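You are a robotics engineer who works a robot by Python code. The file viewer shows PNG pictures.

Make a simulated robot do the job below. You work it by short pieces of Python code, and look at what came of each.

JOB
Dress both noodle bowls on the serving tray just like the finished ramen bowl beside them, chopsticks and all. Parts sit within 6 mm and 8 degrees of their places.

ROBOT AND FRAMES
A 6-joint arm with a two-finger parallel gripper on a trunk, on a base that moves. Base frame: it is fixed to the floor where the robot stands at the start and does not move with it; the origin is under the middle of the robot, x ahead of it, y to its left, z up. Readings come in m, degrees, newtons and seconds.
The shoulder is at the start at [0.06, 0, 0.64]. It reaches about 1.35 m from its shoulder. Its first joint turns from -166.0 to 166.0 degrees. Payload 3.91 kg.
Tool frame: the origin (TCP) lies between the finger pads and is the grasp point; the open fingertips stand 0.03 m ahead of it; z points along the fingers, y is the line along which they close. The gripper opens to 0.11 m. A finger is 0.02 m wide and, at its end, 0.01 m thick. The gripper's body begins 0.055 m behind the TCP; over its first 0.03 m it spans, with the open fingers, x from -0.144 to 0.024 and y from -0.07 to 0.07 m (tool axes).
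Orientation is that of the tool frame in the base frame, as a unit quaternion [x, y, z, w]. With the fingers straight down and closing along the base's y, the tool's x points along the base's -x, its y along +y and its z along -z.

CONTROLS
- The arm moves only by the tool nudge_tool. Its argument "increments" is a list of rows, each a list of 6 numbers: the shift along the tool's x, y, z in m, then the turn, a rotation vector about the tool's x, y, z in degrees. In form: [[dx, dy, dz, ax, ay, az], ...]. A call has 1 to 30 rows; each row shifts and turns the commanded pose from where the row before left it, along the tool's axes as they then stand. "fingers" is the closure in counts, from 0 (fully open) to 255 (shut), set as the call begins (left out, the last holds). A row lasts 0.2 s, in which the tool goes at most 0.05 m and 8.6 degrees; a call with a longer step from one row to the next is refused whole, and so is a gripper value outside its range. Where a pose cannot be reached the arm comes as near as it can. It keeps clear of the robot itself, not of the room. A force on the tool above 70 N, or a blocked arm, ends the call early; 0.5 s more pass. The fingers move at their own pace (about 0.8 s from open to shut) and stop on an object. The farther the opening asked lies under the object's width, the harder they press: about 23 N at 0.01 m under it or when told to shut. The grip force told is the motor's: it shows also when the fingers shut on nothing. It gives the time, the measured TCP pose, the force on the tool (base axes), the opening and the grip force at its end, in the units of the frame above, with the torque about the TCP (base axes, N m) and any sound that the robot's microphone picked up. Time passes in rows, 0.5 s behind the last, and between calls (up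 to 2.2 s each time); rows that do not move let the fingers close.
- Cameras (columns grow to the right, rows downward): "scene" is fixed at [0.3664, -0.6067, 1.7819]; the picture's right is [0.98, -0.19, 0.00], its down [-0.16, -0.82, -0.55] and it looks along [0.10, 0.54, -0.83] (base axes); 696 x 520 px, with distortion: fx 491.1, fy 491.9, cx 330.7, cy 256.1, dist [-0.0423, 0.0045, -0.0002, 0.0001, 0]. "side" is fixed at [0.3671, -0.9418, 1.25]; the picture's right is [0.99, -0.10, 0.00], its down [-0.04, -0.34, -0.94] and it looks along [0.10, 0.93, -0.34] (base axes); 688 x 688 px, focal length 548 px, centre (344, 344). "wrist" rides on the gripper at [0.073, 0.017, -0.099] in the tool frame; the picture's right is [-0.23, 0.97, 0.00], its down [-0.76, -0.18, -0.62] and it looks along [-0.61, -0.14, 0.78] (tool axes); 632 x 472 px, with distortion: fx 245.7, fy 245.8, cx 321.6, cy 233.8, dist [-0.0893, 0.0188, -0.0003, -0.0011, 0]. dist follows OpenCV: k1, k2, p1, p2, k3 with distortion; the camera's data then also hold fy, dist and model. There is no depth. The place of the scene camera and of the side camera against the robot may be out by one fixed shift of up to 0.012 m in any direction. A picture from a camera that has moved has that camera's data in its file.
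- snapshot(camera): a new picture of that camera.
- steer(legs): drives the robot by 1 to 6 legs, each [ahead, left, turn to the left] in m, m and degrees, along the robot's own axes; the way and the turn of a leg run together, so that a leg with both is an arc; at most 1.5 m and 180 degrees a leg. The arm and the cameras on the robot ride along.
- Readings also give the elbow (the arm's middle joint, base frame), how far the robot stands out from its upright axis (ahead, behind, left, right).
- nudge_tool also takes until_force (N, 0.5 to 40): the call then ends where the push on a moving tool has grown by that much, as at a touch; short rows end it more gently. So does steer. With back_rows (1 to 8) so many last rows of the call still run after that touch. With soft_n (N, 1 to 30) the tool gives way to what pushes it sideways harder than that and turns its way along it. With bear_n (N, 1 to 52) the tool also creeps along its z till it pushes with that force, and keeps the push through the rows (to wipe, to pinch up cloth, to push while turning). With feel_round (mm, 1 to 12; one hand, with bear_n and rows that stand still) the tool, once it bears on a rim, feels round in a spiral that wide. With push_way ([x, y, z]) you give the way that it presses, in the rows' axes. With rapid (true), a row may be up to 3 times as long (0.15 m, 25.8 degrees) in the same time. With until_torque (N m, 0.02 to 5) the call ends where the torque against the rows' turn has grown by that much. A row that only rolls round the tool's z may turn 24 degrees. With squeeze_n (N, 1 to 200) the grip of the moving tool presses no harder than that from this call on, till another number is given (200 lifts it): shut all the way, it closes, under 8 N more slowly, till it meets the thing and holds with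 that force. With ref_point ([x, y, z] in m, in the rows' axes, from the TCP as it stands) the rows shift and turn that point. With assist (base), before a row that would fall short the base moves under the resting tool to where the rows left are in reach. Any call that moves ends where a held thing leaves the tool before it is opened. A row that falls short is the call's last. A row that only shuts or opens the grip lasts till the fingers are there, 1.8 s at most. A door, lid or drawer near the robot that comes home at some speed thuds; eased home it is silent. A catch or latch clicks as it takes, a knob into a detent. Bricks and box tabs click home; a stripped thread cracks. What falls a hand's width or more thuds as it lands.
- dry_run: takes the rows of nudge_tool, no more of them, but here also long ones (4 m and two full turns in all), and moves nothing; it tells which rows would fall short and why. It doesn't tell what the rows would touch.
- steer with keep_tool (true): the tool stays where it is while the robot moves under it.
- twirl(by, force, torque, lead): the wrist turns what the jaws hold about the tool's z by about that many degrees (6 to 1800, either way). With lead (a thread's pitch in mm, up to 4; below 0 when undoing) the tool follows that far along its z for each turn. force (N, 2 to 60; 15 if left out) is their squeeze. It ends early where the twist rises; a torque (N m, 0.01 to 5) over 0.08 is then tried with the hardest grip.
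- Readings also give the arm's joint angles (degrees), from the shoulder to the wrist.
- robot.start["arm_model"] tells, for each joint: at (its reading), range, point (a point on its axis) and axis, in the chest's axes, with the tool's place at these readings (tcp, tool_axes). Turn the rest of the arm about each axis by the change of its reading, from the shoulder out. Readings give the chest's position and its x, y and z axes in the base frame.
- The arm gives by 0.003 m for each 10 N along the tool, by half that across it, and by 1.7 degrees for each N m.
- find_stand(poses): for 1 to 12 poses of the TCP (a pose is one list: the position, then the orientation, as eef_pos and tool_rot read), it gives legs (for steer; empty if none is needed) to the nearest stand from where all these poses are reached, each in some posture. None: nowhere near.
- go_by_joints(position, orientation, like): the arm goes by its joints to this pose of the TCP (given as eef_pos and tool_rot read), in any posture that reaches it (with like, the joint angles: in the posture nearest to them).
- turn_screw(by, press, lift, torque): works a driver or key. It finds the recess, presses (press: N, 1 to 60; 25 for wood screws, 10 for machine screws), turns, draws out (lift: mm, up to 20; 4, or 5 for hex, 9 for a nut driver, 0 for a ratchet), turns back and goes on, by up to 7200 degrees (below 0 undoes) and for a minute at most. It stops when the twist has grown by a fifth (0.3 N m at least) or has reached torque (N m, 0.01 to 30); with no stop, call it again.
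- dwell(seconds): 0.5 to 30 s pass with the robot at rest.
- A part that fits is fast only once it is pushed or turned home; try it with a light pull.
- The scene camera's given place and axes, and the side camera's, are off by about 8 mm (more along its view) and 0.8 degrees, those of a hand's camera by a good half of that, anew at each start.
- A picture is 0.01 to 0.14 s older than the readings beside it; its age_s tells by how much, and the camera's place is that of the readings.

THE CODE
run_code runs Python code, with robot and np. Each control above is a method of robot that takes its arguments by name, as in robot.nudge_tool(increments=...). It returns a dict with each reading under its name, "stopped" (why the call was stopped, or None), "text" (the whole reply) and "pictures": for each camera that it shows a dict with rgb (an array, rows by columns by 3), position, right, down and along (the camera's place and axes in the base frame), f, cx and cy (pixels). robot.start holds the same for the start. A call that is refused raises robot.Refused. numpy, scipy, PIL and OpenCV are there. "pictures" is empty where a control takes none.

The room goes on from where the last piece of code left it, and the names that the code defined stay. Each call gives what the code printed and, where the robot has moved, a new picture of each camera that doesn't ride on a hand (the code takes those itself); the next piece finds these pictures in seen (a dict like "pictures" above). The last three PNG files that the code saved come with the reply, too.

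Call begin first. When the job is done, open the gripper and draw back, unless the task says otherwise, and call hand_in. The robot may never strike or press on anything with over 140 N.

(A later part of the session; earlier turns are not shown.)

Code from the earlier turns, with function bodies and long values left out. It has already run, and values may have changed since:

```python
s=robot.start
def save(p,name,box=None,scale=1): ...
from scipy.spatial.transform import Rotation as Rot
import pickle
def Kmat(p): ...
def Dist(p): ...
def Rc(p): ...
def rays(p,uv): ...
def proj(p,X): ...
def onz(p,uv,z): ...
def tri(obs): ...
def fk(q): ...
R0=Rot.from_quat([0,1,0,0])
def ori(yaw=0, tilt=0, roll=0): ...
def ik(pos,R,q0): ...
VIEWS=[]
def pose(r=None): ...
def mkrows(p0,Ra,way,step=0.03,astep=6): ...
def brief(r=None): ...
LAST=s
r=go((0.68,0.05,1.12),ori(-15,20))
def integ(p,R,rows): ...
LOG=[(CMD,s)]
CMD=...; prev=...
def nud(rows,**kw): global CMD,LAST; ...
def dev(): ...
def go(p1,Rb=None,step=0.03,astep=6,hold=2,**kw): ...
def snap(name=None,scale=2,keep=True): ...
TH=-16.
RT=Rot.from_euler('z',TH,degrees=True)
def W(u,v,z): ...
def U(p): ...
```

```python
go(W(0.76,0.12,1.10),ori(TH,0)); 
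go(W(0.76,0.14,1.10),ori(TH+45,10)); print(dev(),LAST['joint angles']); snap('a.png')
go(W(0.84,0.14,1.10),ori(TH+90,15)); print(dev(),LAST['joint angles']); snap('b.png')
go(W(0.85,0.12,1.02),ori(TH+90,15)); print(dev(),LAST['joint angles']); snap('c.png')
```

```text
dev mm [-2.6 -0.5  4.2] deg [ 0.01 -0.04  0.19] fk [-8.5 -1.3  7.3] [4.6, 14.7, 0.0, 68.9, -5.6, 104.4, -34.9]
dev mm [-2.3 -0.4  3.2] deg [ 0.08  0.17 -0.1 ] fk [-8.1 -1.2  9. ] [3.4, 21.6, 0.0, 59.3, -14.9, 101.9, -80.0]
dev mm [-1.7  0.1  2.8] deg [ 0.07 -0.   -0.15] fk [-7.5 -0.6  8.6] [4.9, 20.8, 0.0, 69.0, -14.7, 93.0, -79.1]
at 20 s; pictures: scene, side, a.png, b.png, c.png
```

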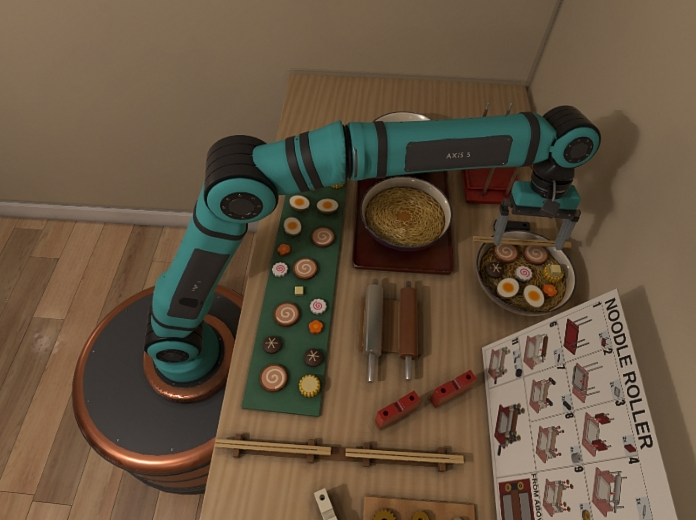

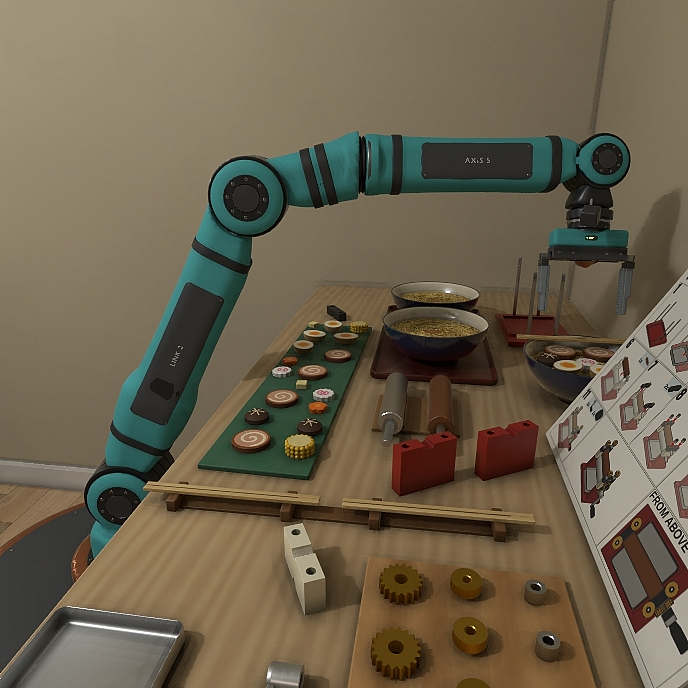

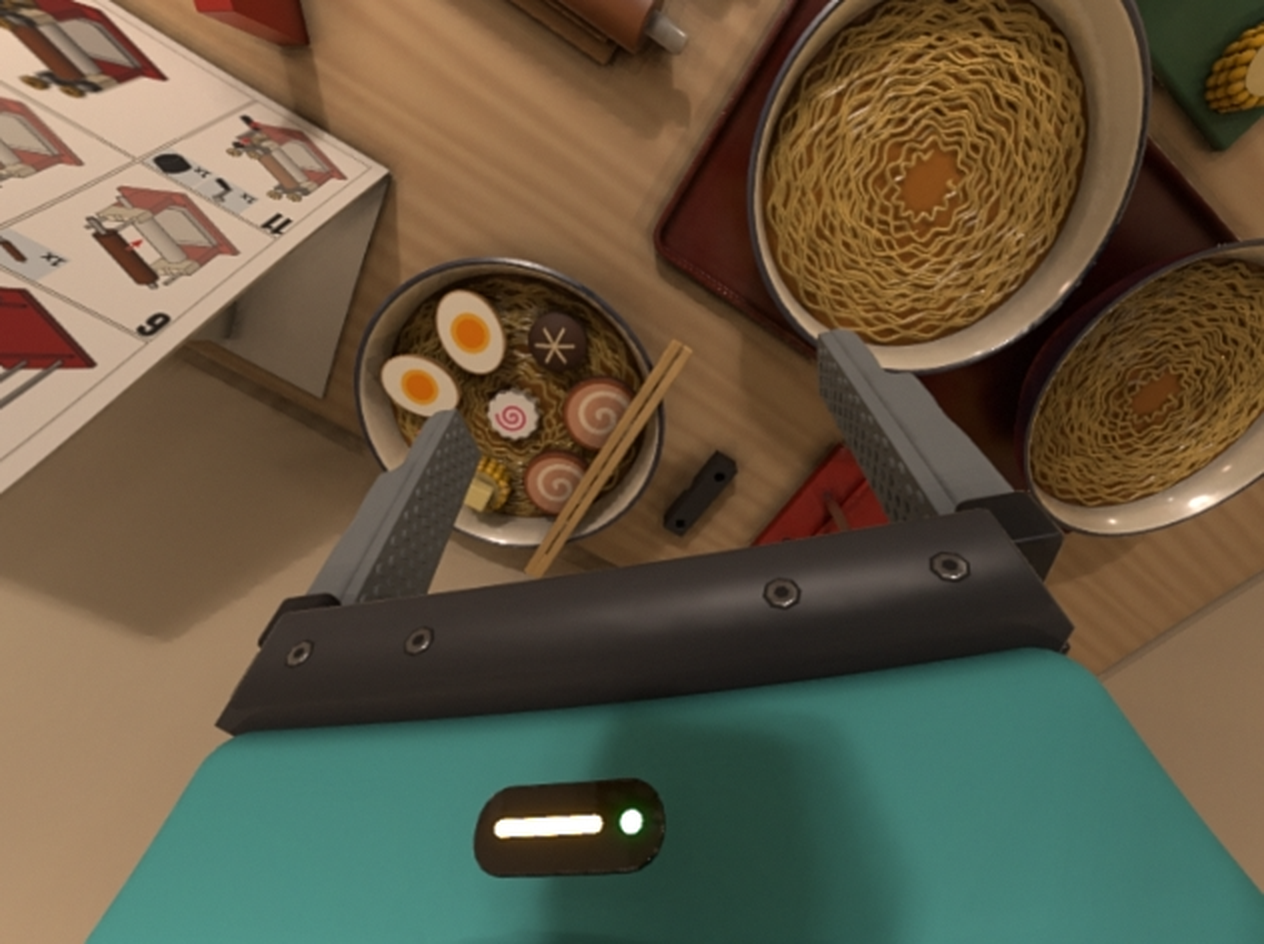

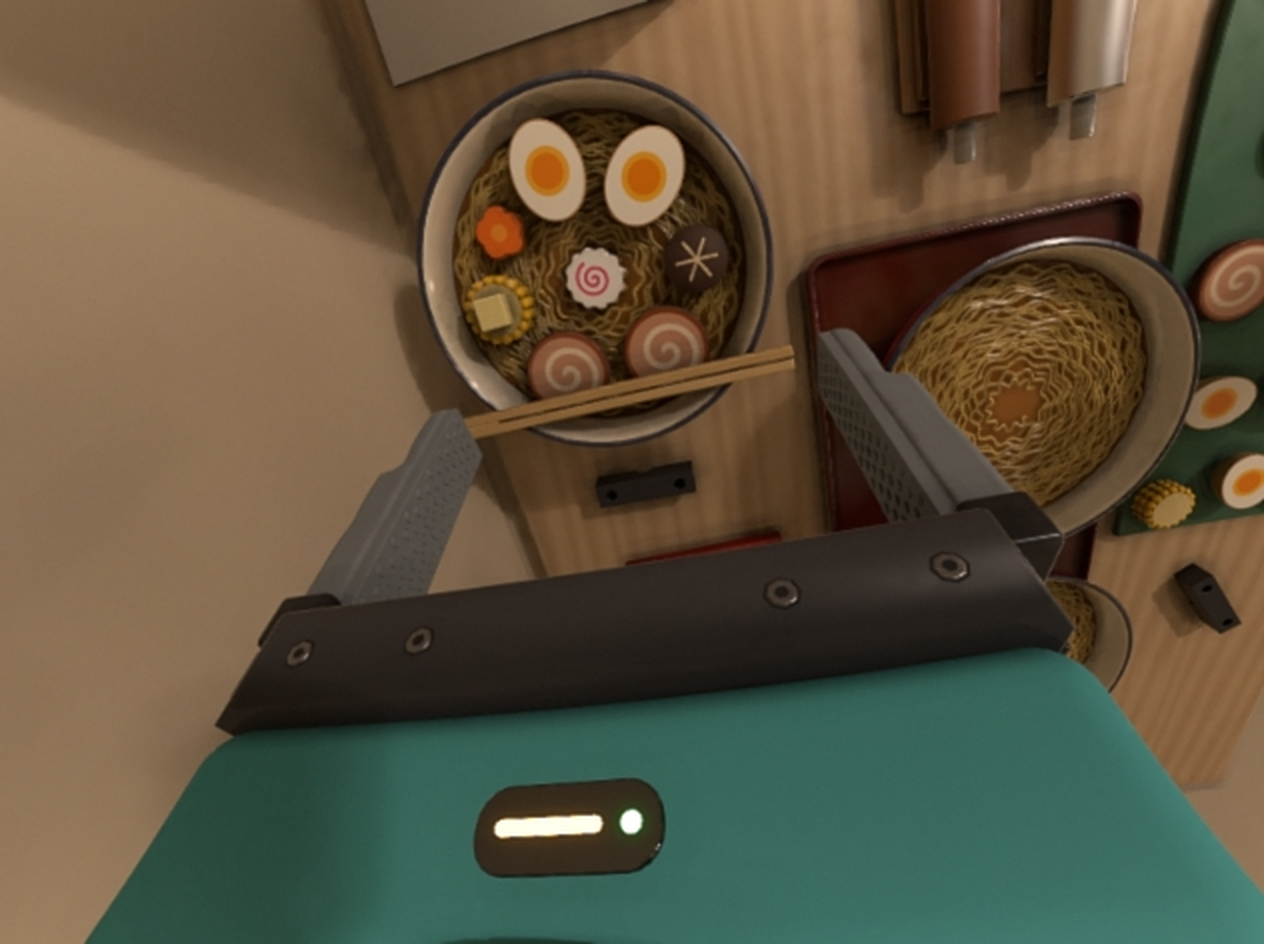

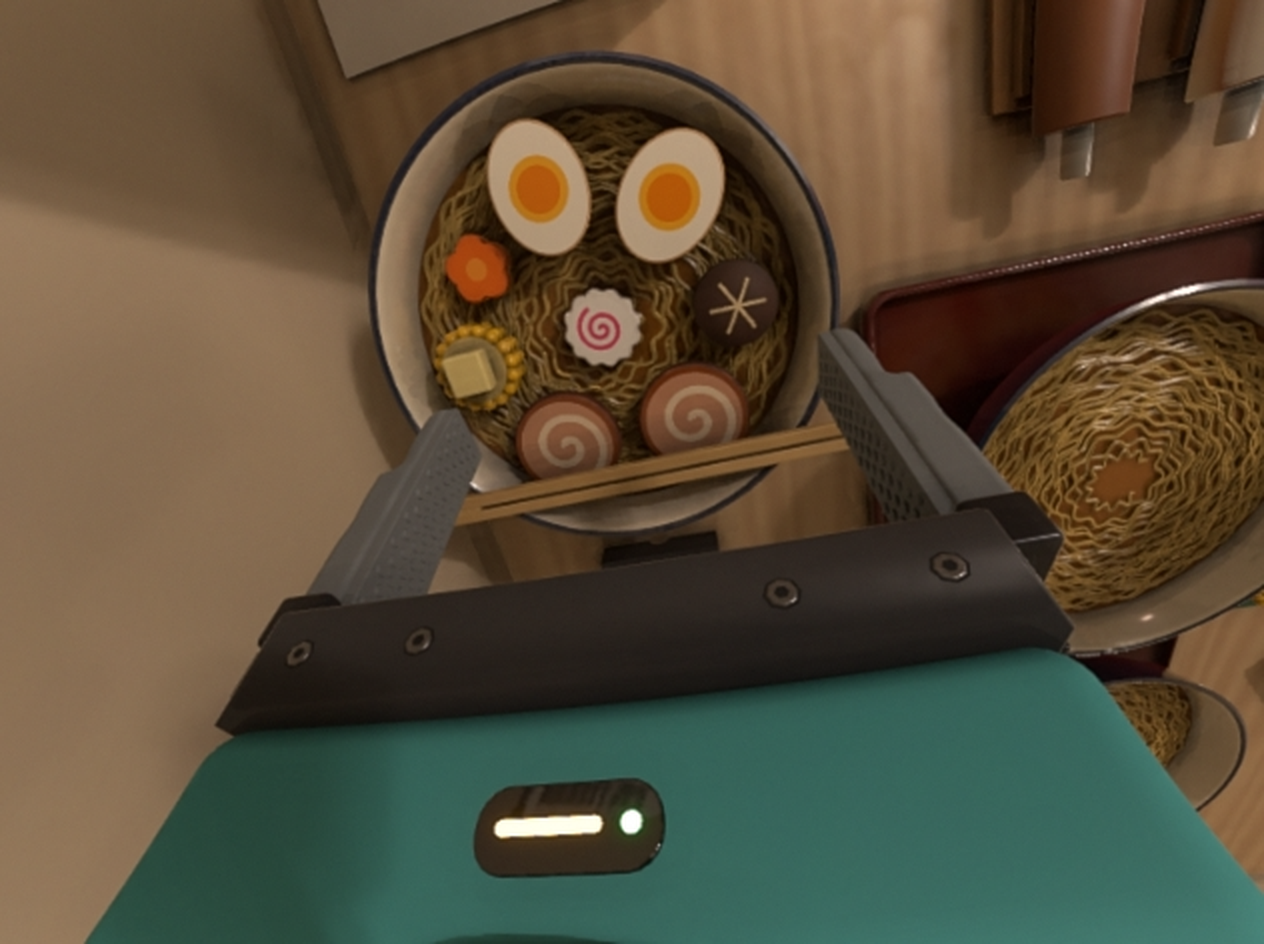

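```python
go(W(0.86,0.16,1.04),ori(TH+90,15)); print(dev()); snap('a.png')
go(W(0.86,0.14,1.0),ori(TH+90,0)); print(dev()); snap('b.png')
go(W(0.80,0.16,1.08),ori(TH+90,5)); print(dev()); snap()
go(W(0.70,0.20,1.12),ori(TH+90,5)); print(dev()); snap()
go(W(0.62,0.29,1.06),ori(TH+90,15)); print(dev()); snap()
go(W(0.62,0.42,1.12),ori(TH+90,15)); print(dev()); snap('c.png')
```

```text
dev mm [-1.8  0.3  0.7] deg [ 0.07 -0.   -0.15] fk [-7.7 -0.7  7.4]
dev mm [-1.5 -0.7  3.8] deg [-0.02 -0.16 -0.26] fk [-7.2 -0.5  9.3]
dev mm [-2.7 -2.2  3.2] deg [ 0.22 -0.25 -0.09] fk [-8.2 -1.1  7.5]
dev mm [-1.1 -1.4  0.3] deg [ 0.22 -0.24 -0.02] fk [-6.4 -0.9  3.3]
dev mm [-1.  -2.4  1.2] deg [ 0.16  0.06 -0.16] fk [-4.5 -2.8  4.9]
dev mm [-2.6 -1.9  1.5] deg [ 0.16  0.06 -0.16] fk [-8.7 -3.4  5.2]
at 29 s; pictures: scene, side, a.png, b.png, c.png
```

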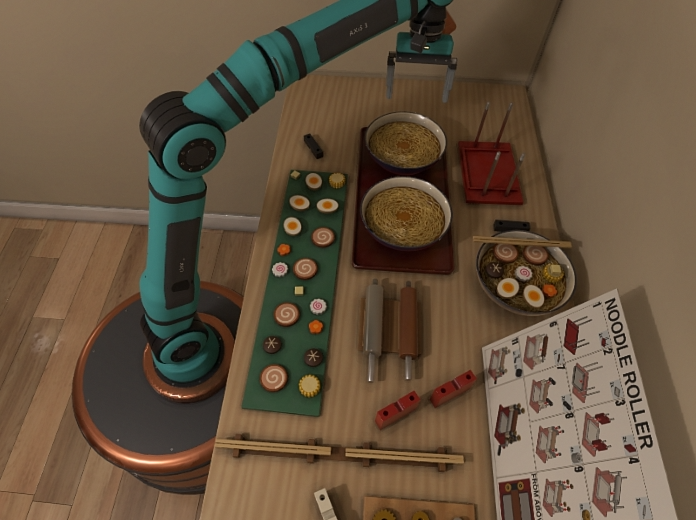

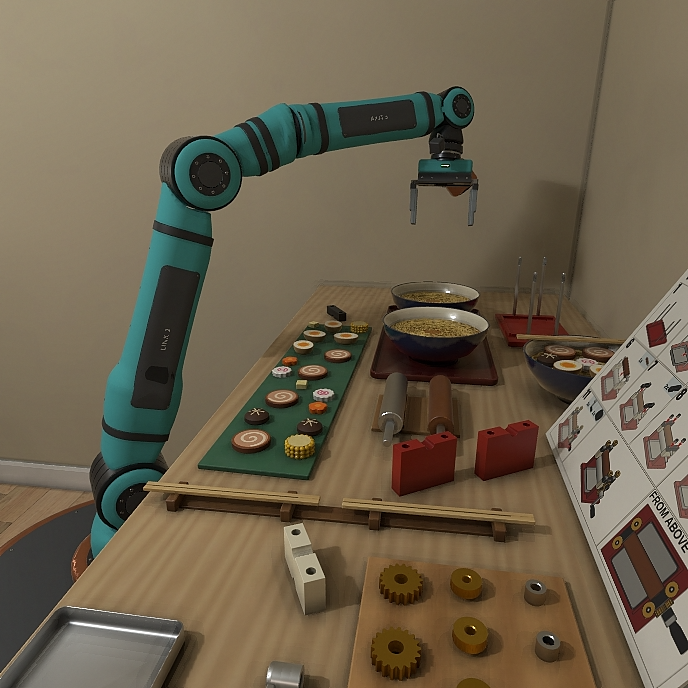

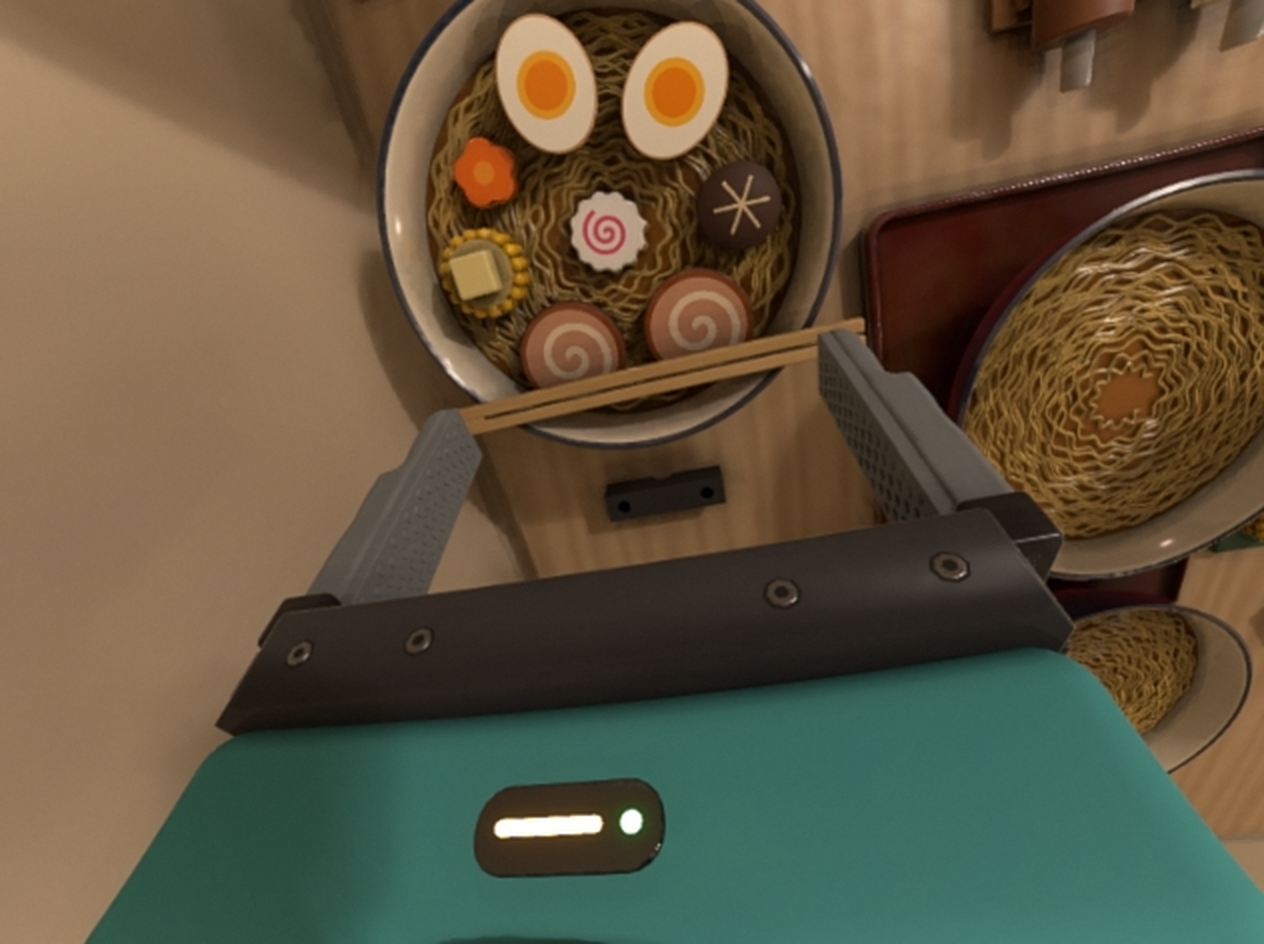

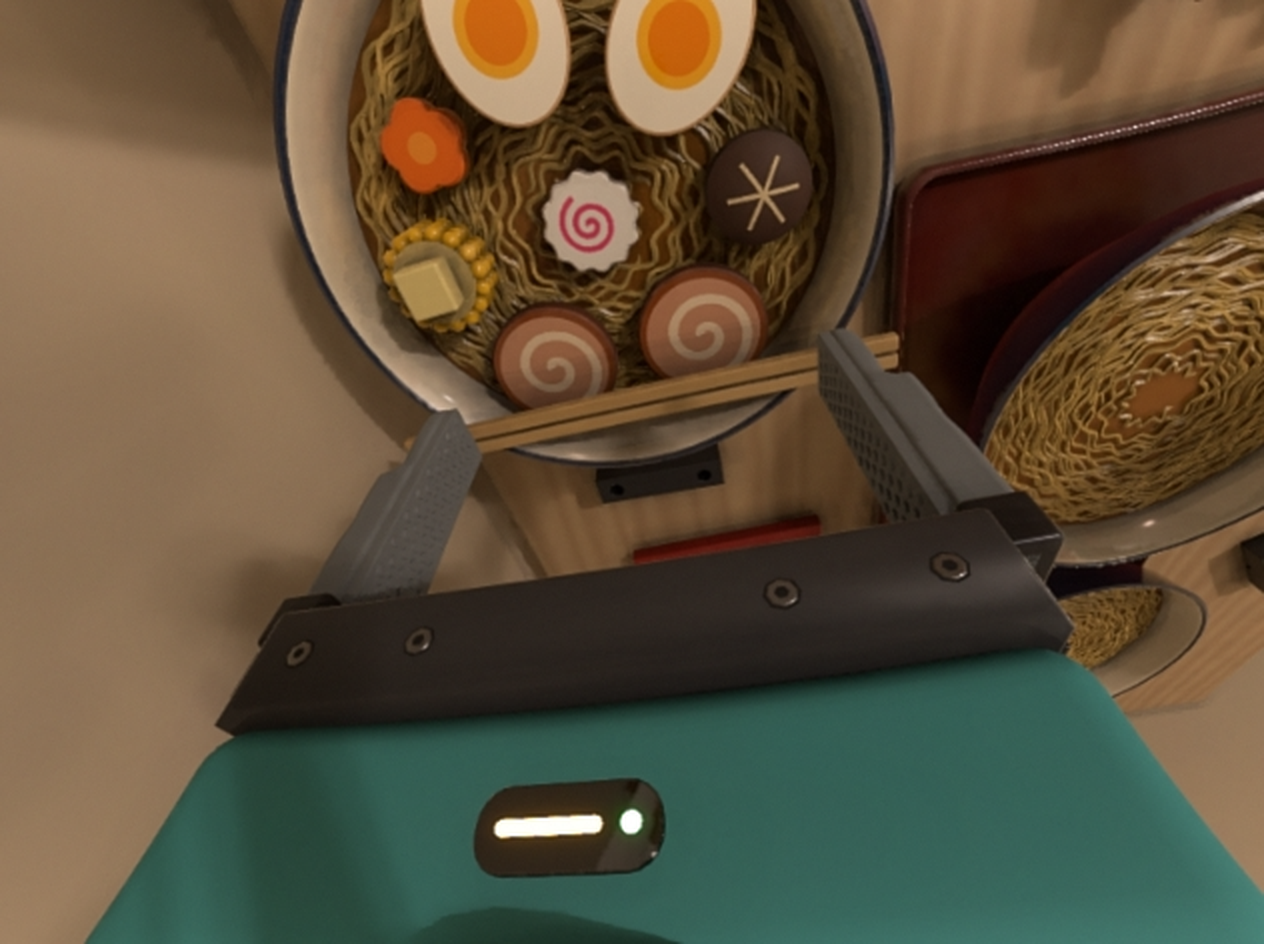

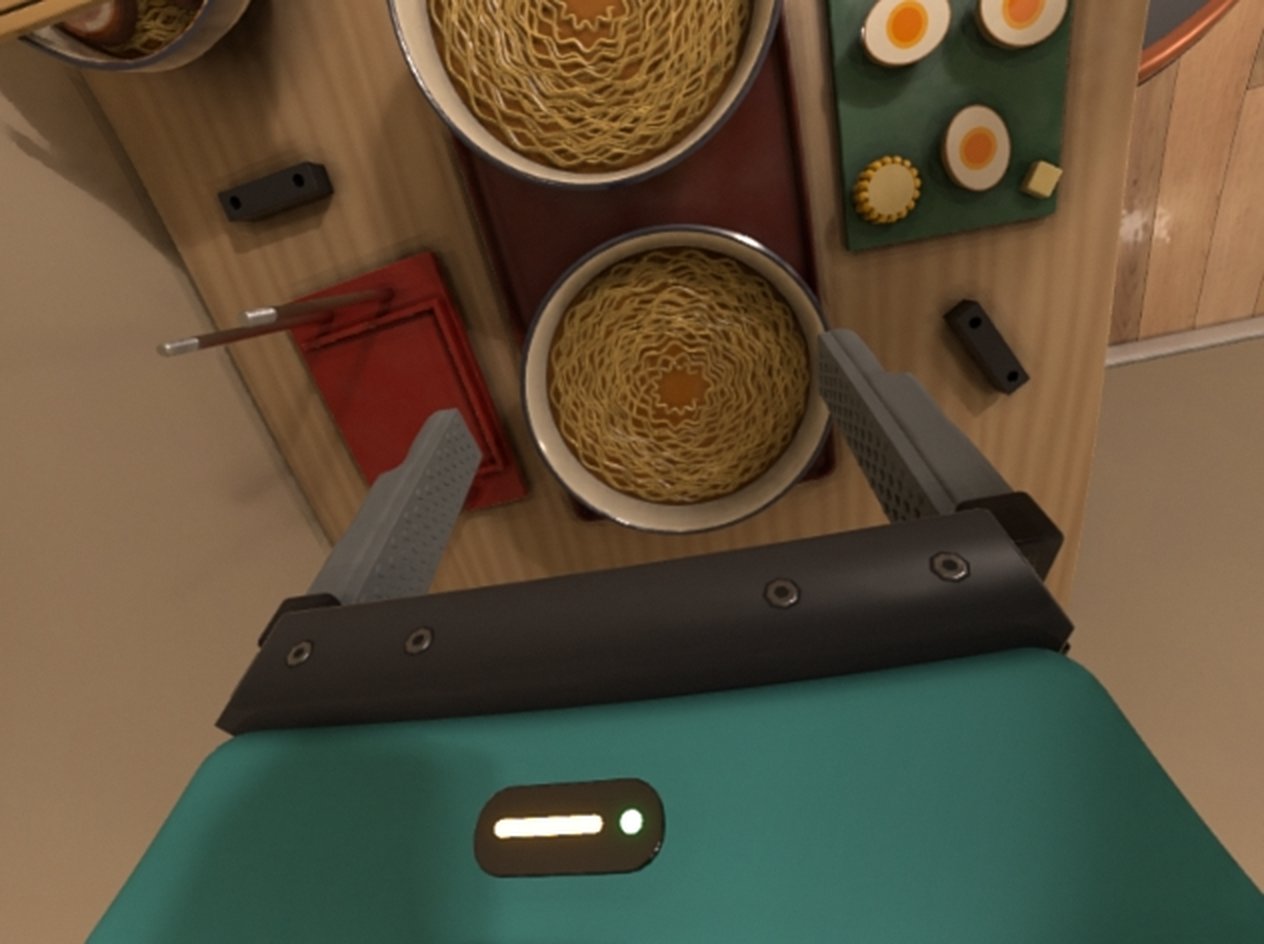

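```python
go(W(0.62,0.47,1.04),ori(TH+90,15)); print(dev()); snap()
go(W(0.58,0.43,1.06),ori(TH+30,10)); print(dev()); snap()
go(W(0.58,0.40,1.08),ori(TH-60,10)); print(dev()); snap()
go(W(0.60,0.20,1.06),ori(TH-90,10)); print(dev()); snap()
go(W(0.42,0.22,1.02),ori(TH-90,10)); print(dev()); snap('a.png')
go(W(0.40,0.05,1.02),ori(TH-90,10)); print(dev()); snap()
go(W(0.40,-0.12,1.02),ori(TH-90,10)); print(dev()); snap('b.png')
go(W(0.36,-0.27,1.04),ori(TH-90,10)); print(dev()); snap()
go(W(0.58,-0.27,1.06),ori(TH-90,10)); print(dev()); snap('c.png')
print(LAST['joint angles'])
```

```text
dev mm [-2.4 -2.6  0.6] deg [-0.01  0.08 -0.25] fk [-7.1 -5.2  6.6]
dev mm [-0.9 -0.8  2.4] deg [ 0.04  0.17 -0.17] fk [-6.3 -1.9  5.6]
dev mm [-0.9 -1.4  2.1] deg [ 0.03  0.18 -0.21] fk [-6.4 -2.6  5.8]
dev mm [ 0.1 -4.4  3.3] deg [-0.01 -0.06 -0.08] fk [-4.5 -4.7  6.3]
dev mm [-0.3 -2.2  0.6] deg [-0.01 -0.06 -0.08] fk [-2.6 -2.4  2.6]
dev mm [-2.9 -0.8  1.4] deg [ 0.24 -0.01 -0.07] fk [-4.9 -2.4  2.5]
dev mm [-0.6  1.4 -0.1] deg [-0.01 -0.06 -0.08] fk [-2.5  1.2  1.9]
dev mm [-0.9 -1.7 -2.3] deg [-0.01 -0.06 -0.08] fk [-3.1 -1.1  0.2]
dev mm [-3.9 -3.3  0.1] deg [-0.01 -0.06 -0.08] fk [-7.1 -1.6  3.1]
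[48.2, 1.5, 0.0, 89.9, 8.5, 93.8, 58.0]
at 50 s; pictures: scene, side, a.png, b.png, c.png
```

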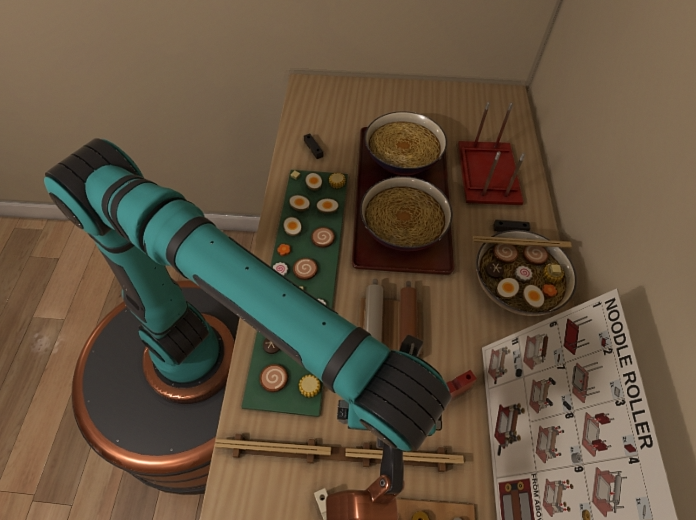

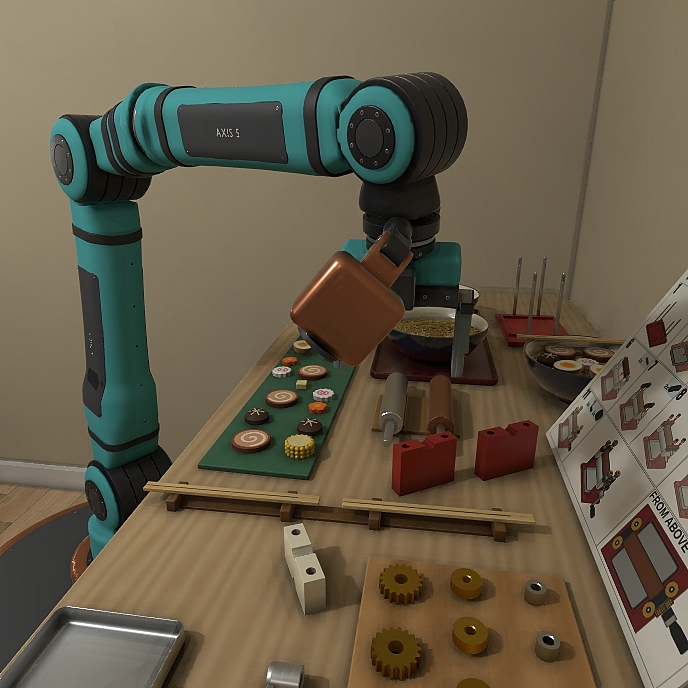

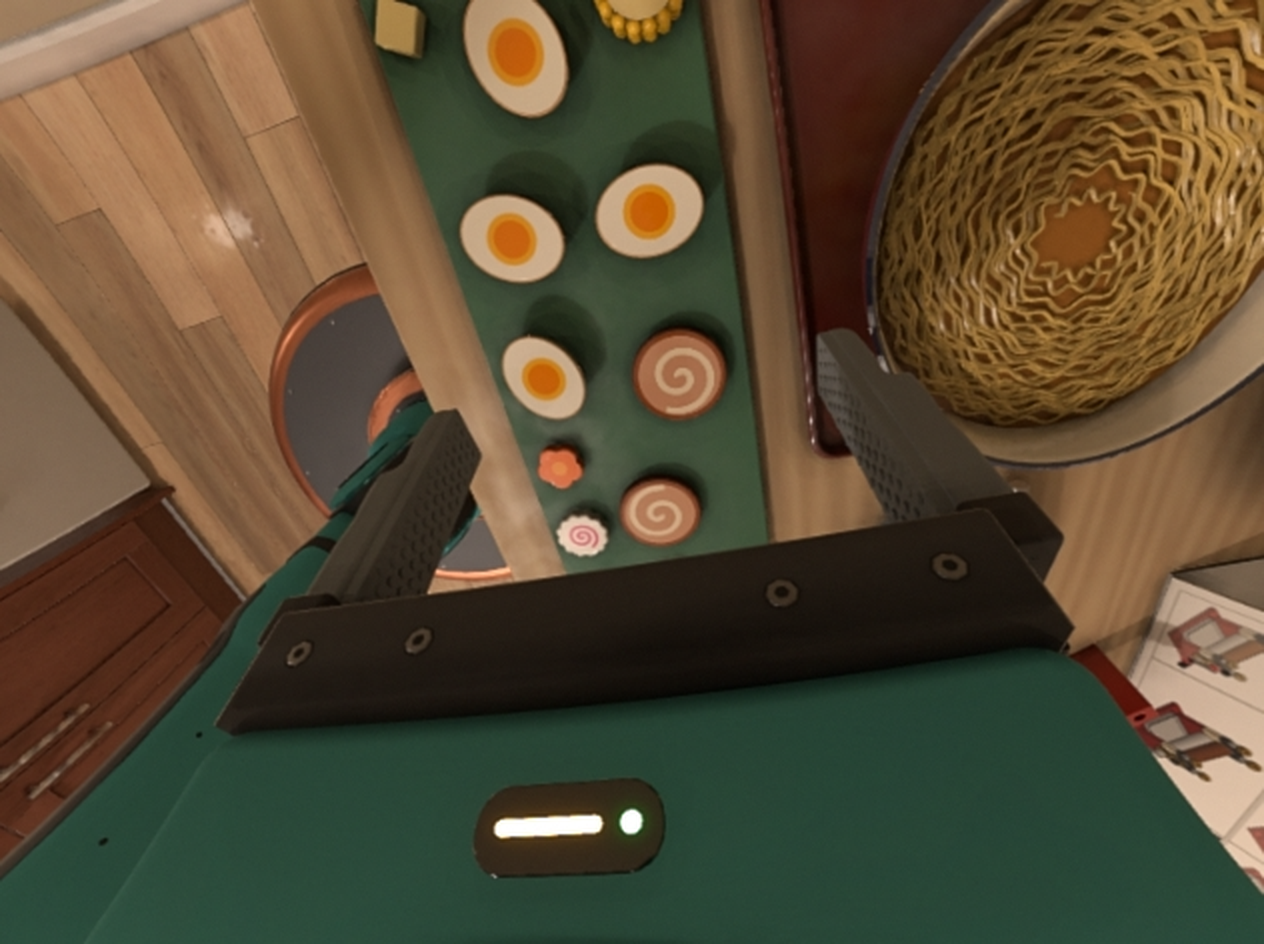

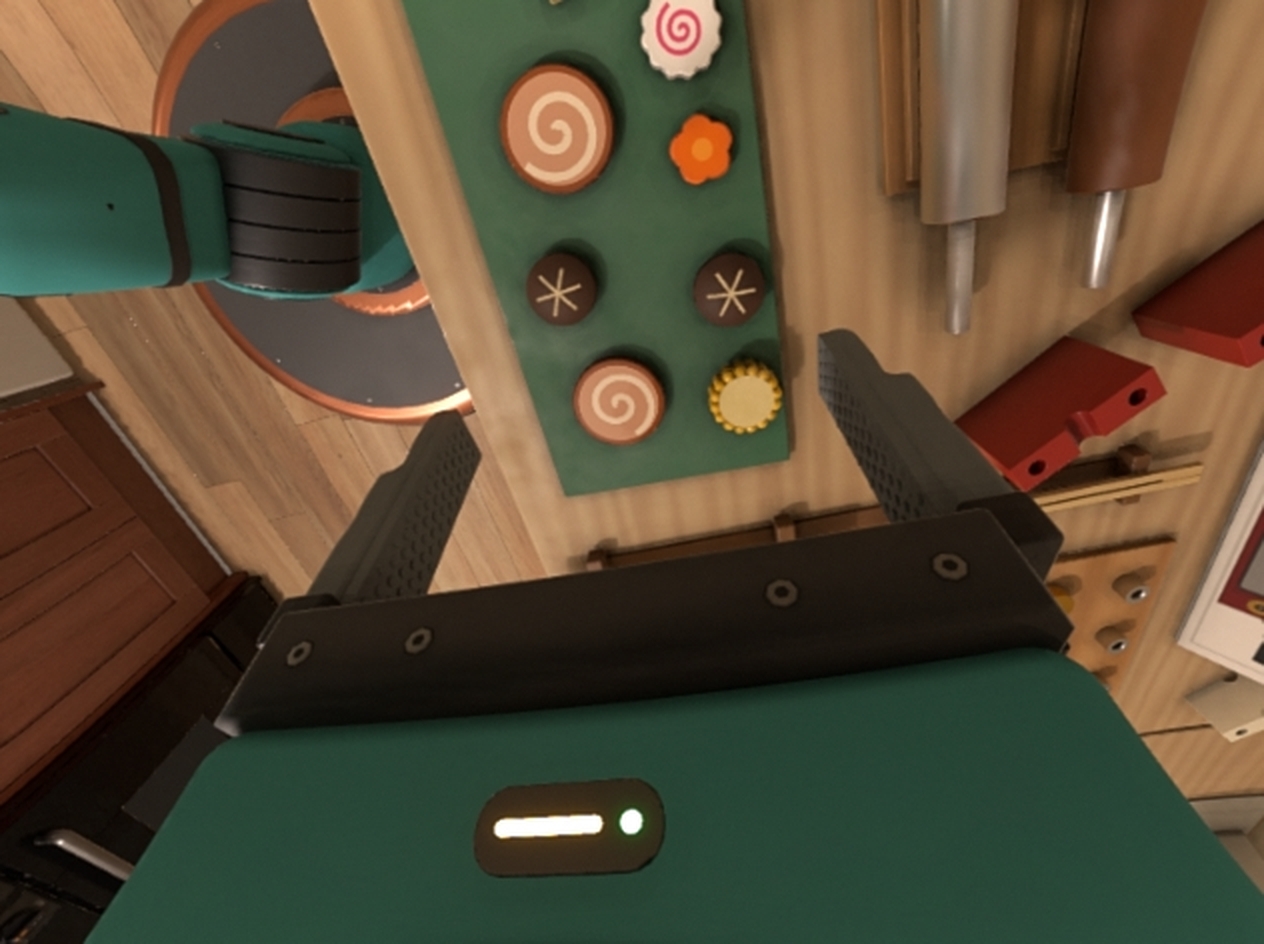

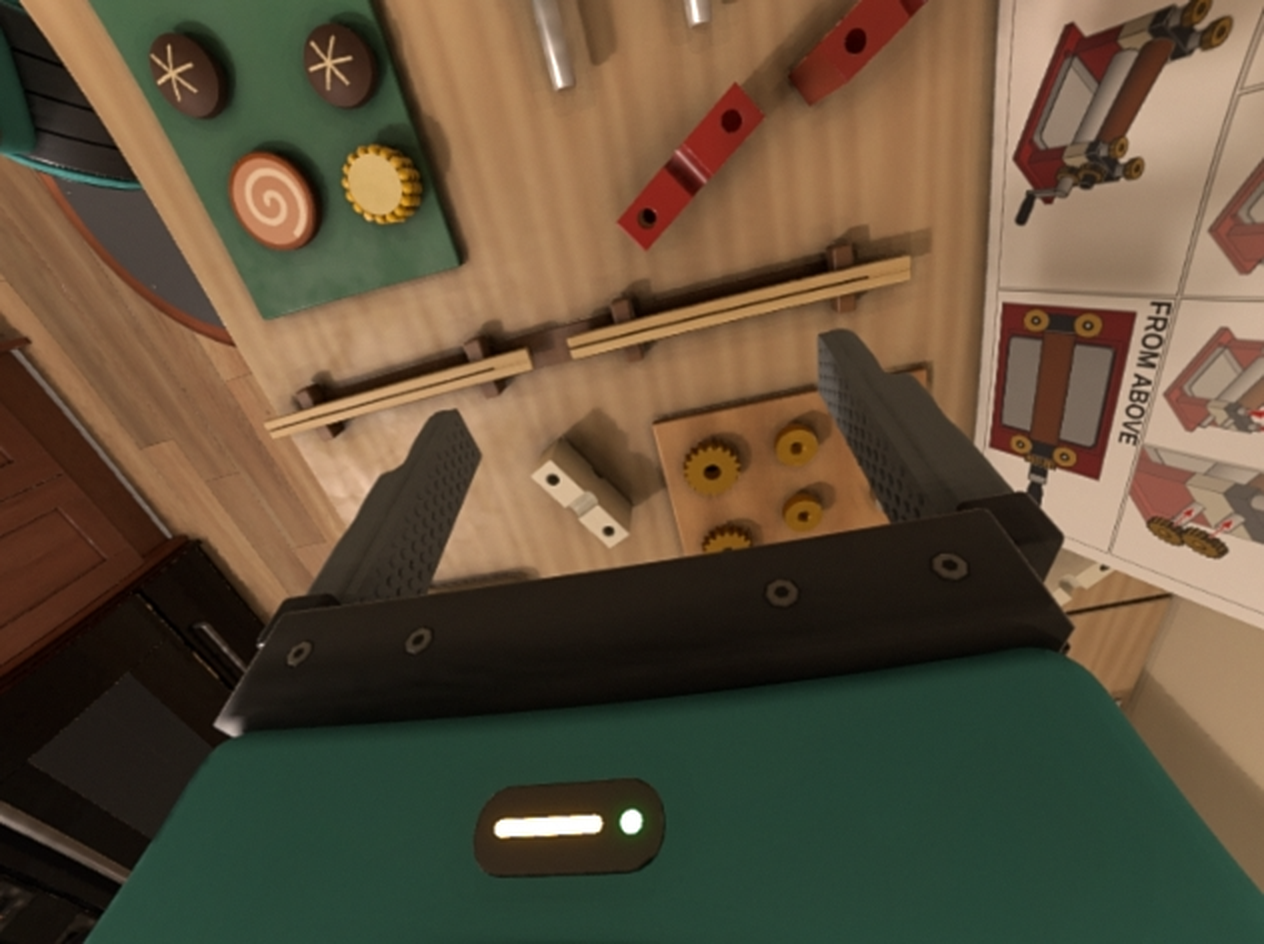

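```python
go(W(0.58,-0.27,1.06),ori(TH,15)); print(dev()); snap()
go(W(0.42,-0.22,1.02),ori(TH,15)); print(dev()); snap('a.png')
go(W(0.42,-0.05,1.0),ori(TH,15)); print(dev()); snap()
go(W(0.42,0.12,1.0),ori(TH,5)); print(dev()); snap()
go(W(0.42,0.28,1.02),ori(TH,10)); print(dev()); snap('b.png')
go(W(0.42,0.26,1.06),ori(TH+80,15)); print(dev()); snap()
go(W(0.42,0.10,1.0),ori(TH+80,0)); print(dev()); snap()
go(W(0.42,-0.06,1.02),ori(TH+70,10)); print(dev()); snap('c.png')
print(LAST['joint angles'],len(VIEWS))
pickle.dump(VIEWS,open('views.pkl','wb'))
```

```text
dev mm [-4.  -0.8 -0.4] deg [0.13 0.06 0.22] fk [-6.6 -0.   4.2]
dev mm [-2.5  1.1 -1.9] deg [0.12 0.07 0.1 ] fk [-5.8  1.   0.2]
dev mm [-0.3 -2.4  0.4] deg [0.12 0.07 0.1 ] fk [-3.7 -2.9  4. ]
dev mm [-2.8 -1.2  0.5] deg [-0.22  0.13  0.01] fk [-5.4 -1.2  2.6]
dev mm [-1.7 -2.5  2.2] deg [-0.05 -0.26  0.08] fk [-5.1 -2.6  3.6]
dev mm [-0.9 -2.   2.3] deg [-0.2  -0.09 -0.03] fk [-3.5 -1.9  4.2]
dev mm [ 0.8 -0.9 -0.1] deg [0.25 0.02 0.11] fk [-1.2 -1.   1.4]
dev mm [-2.3 -3.8  0.8] deg [ 0.24 -0.11 -0.21] fk [-4.1 -3.   1.9]
[23.3, -21.5, 0.0, 114.8, -9.5, 88.9, -76.8] 31
at 69 s; pictures: scene, side, a.png, b.png, c.png
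```

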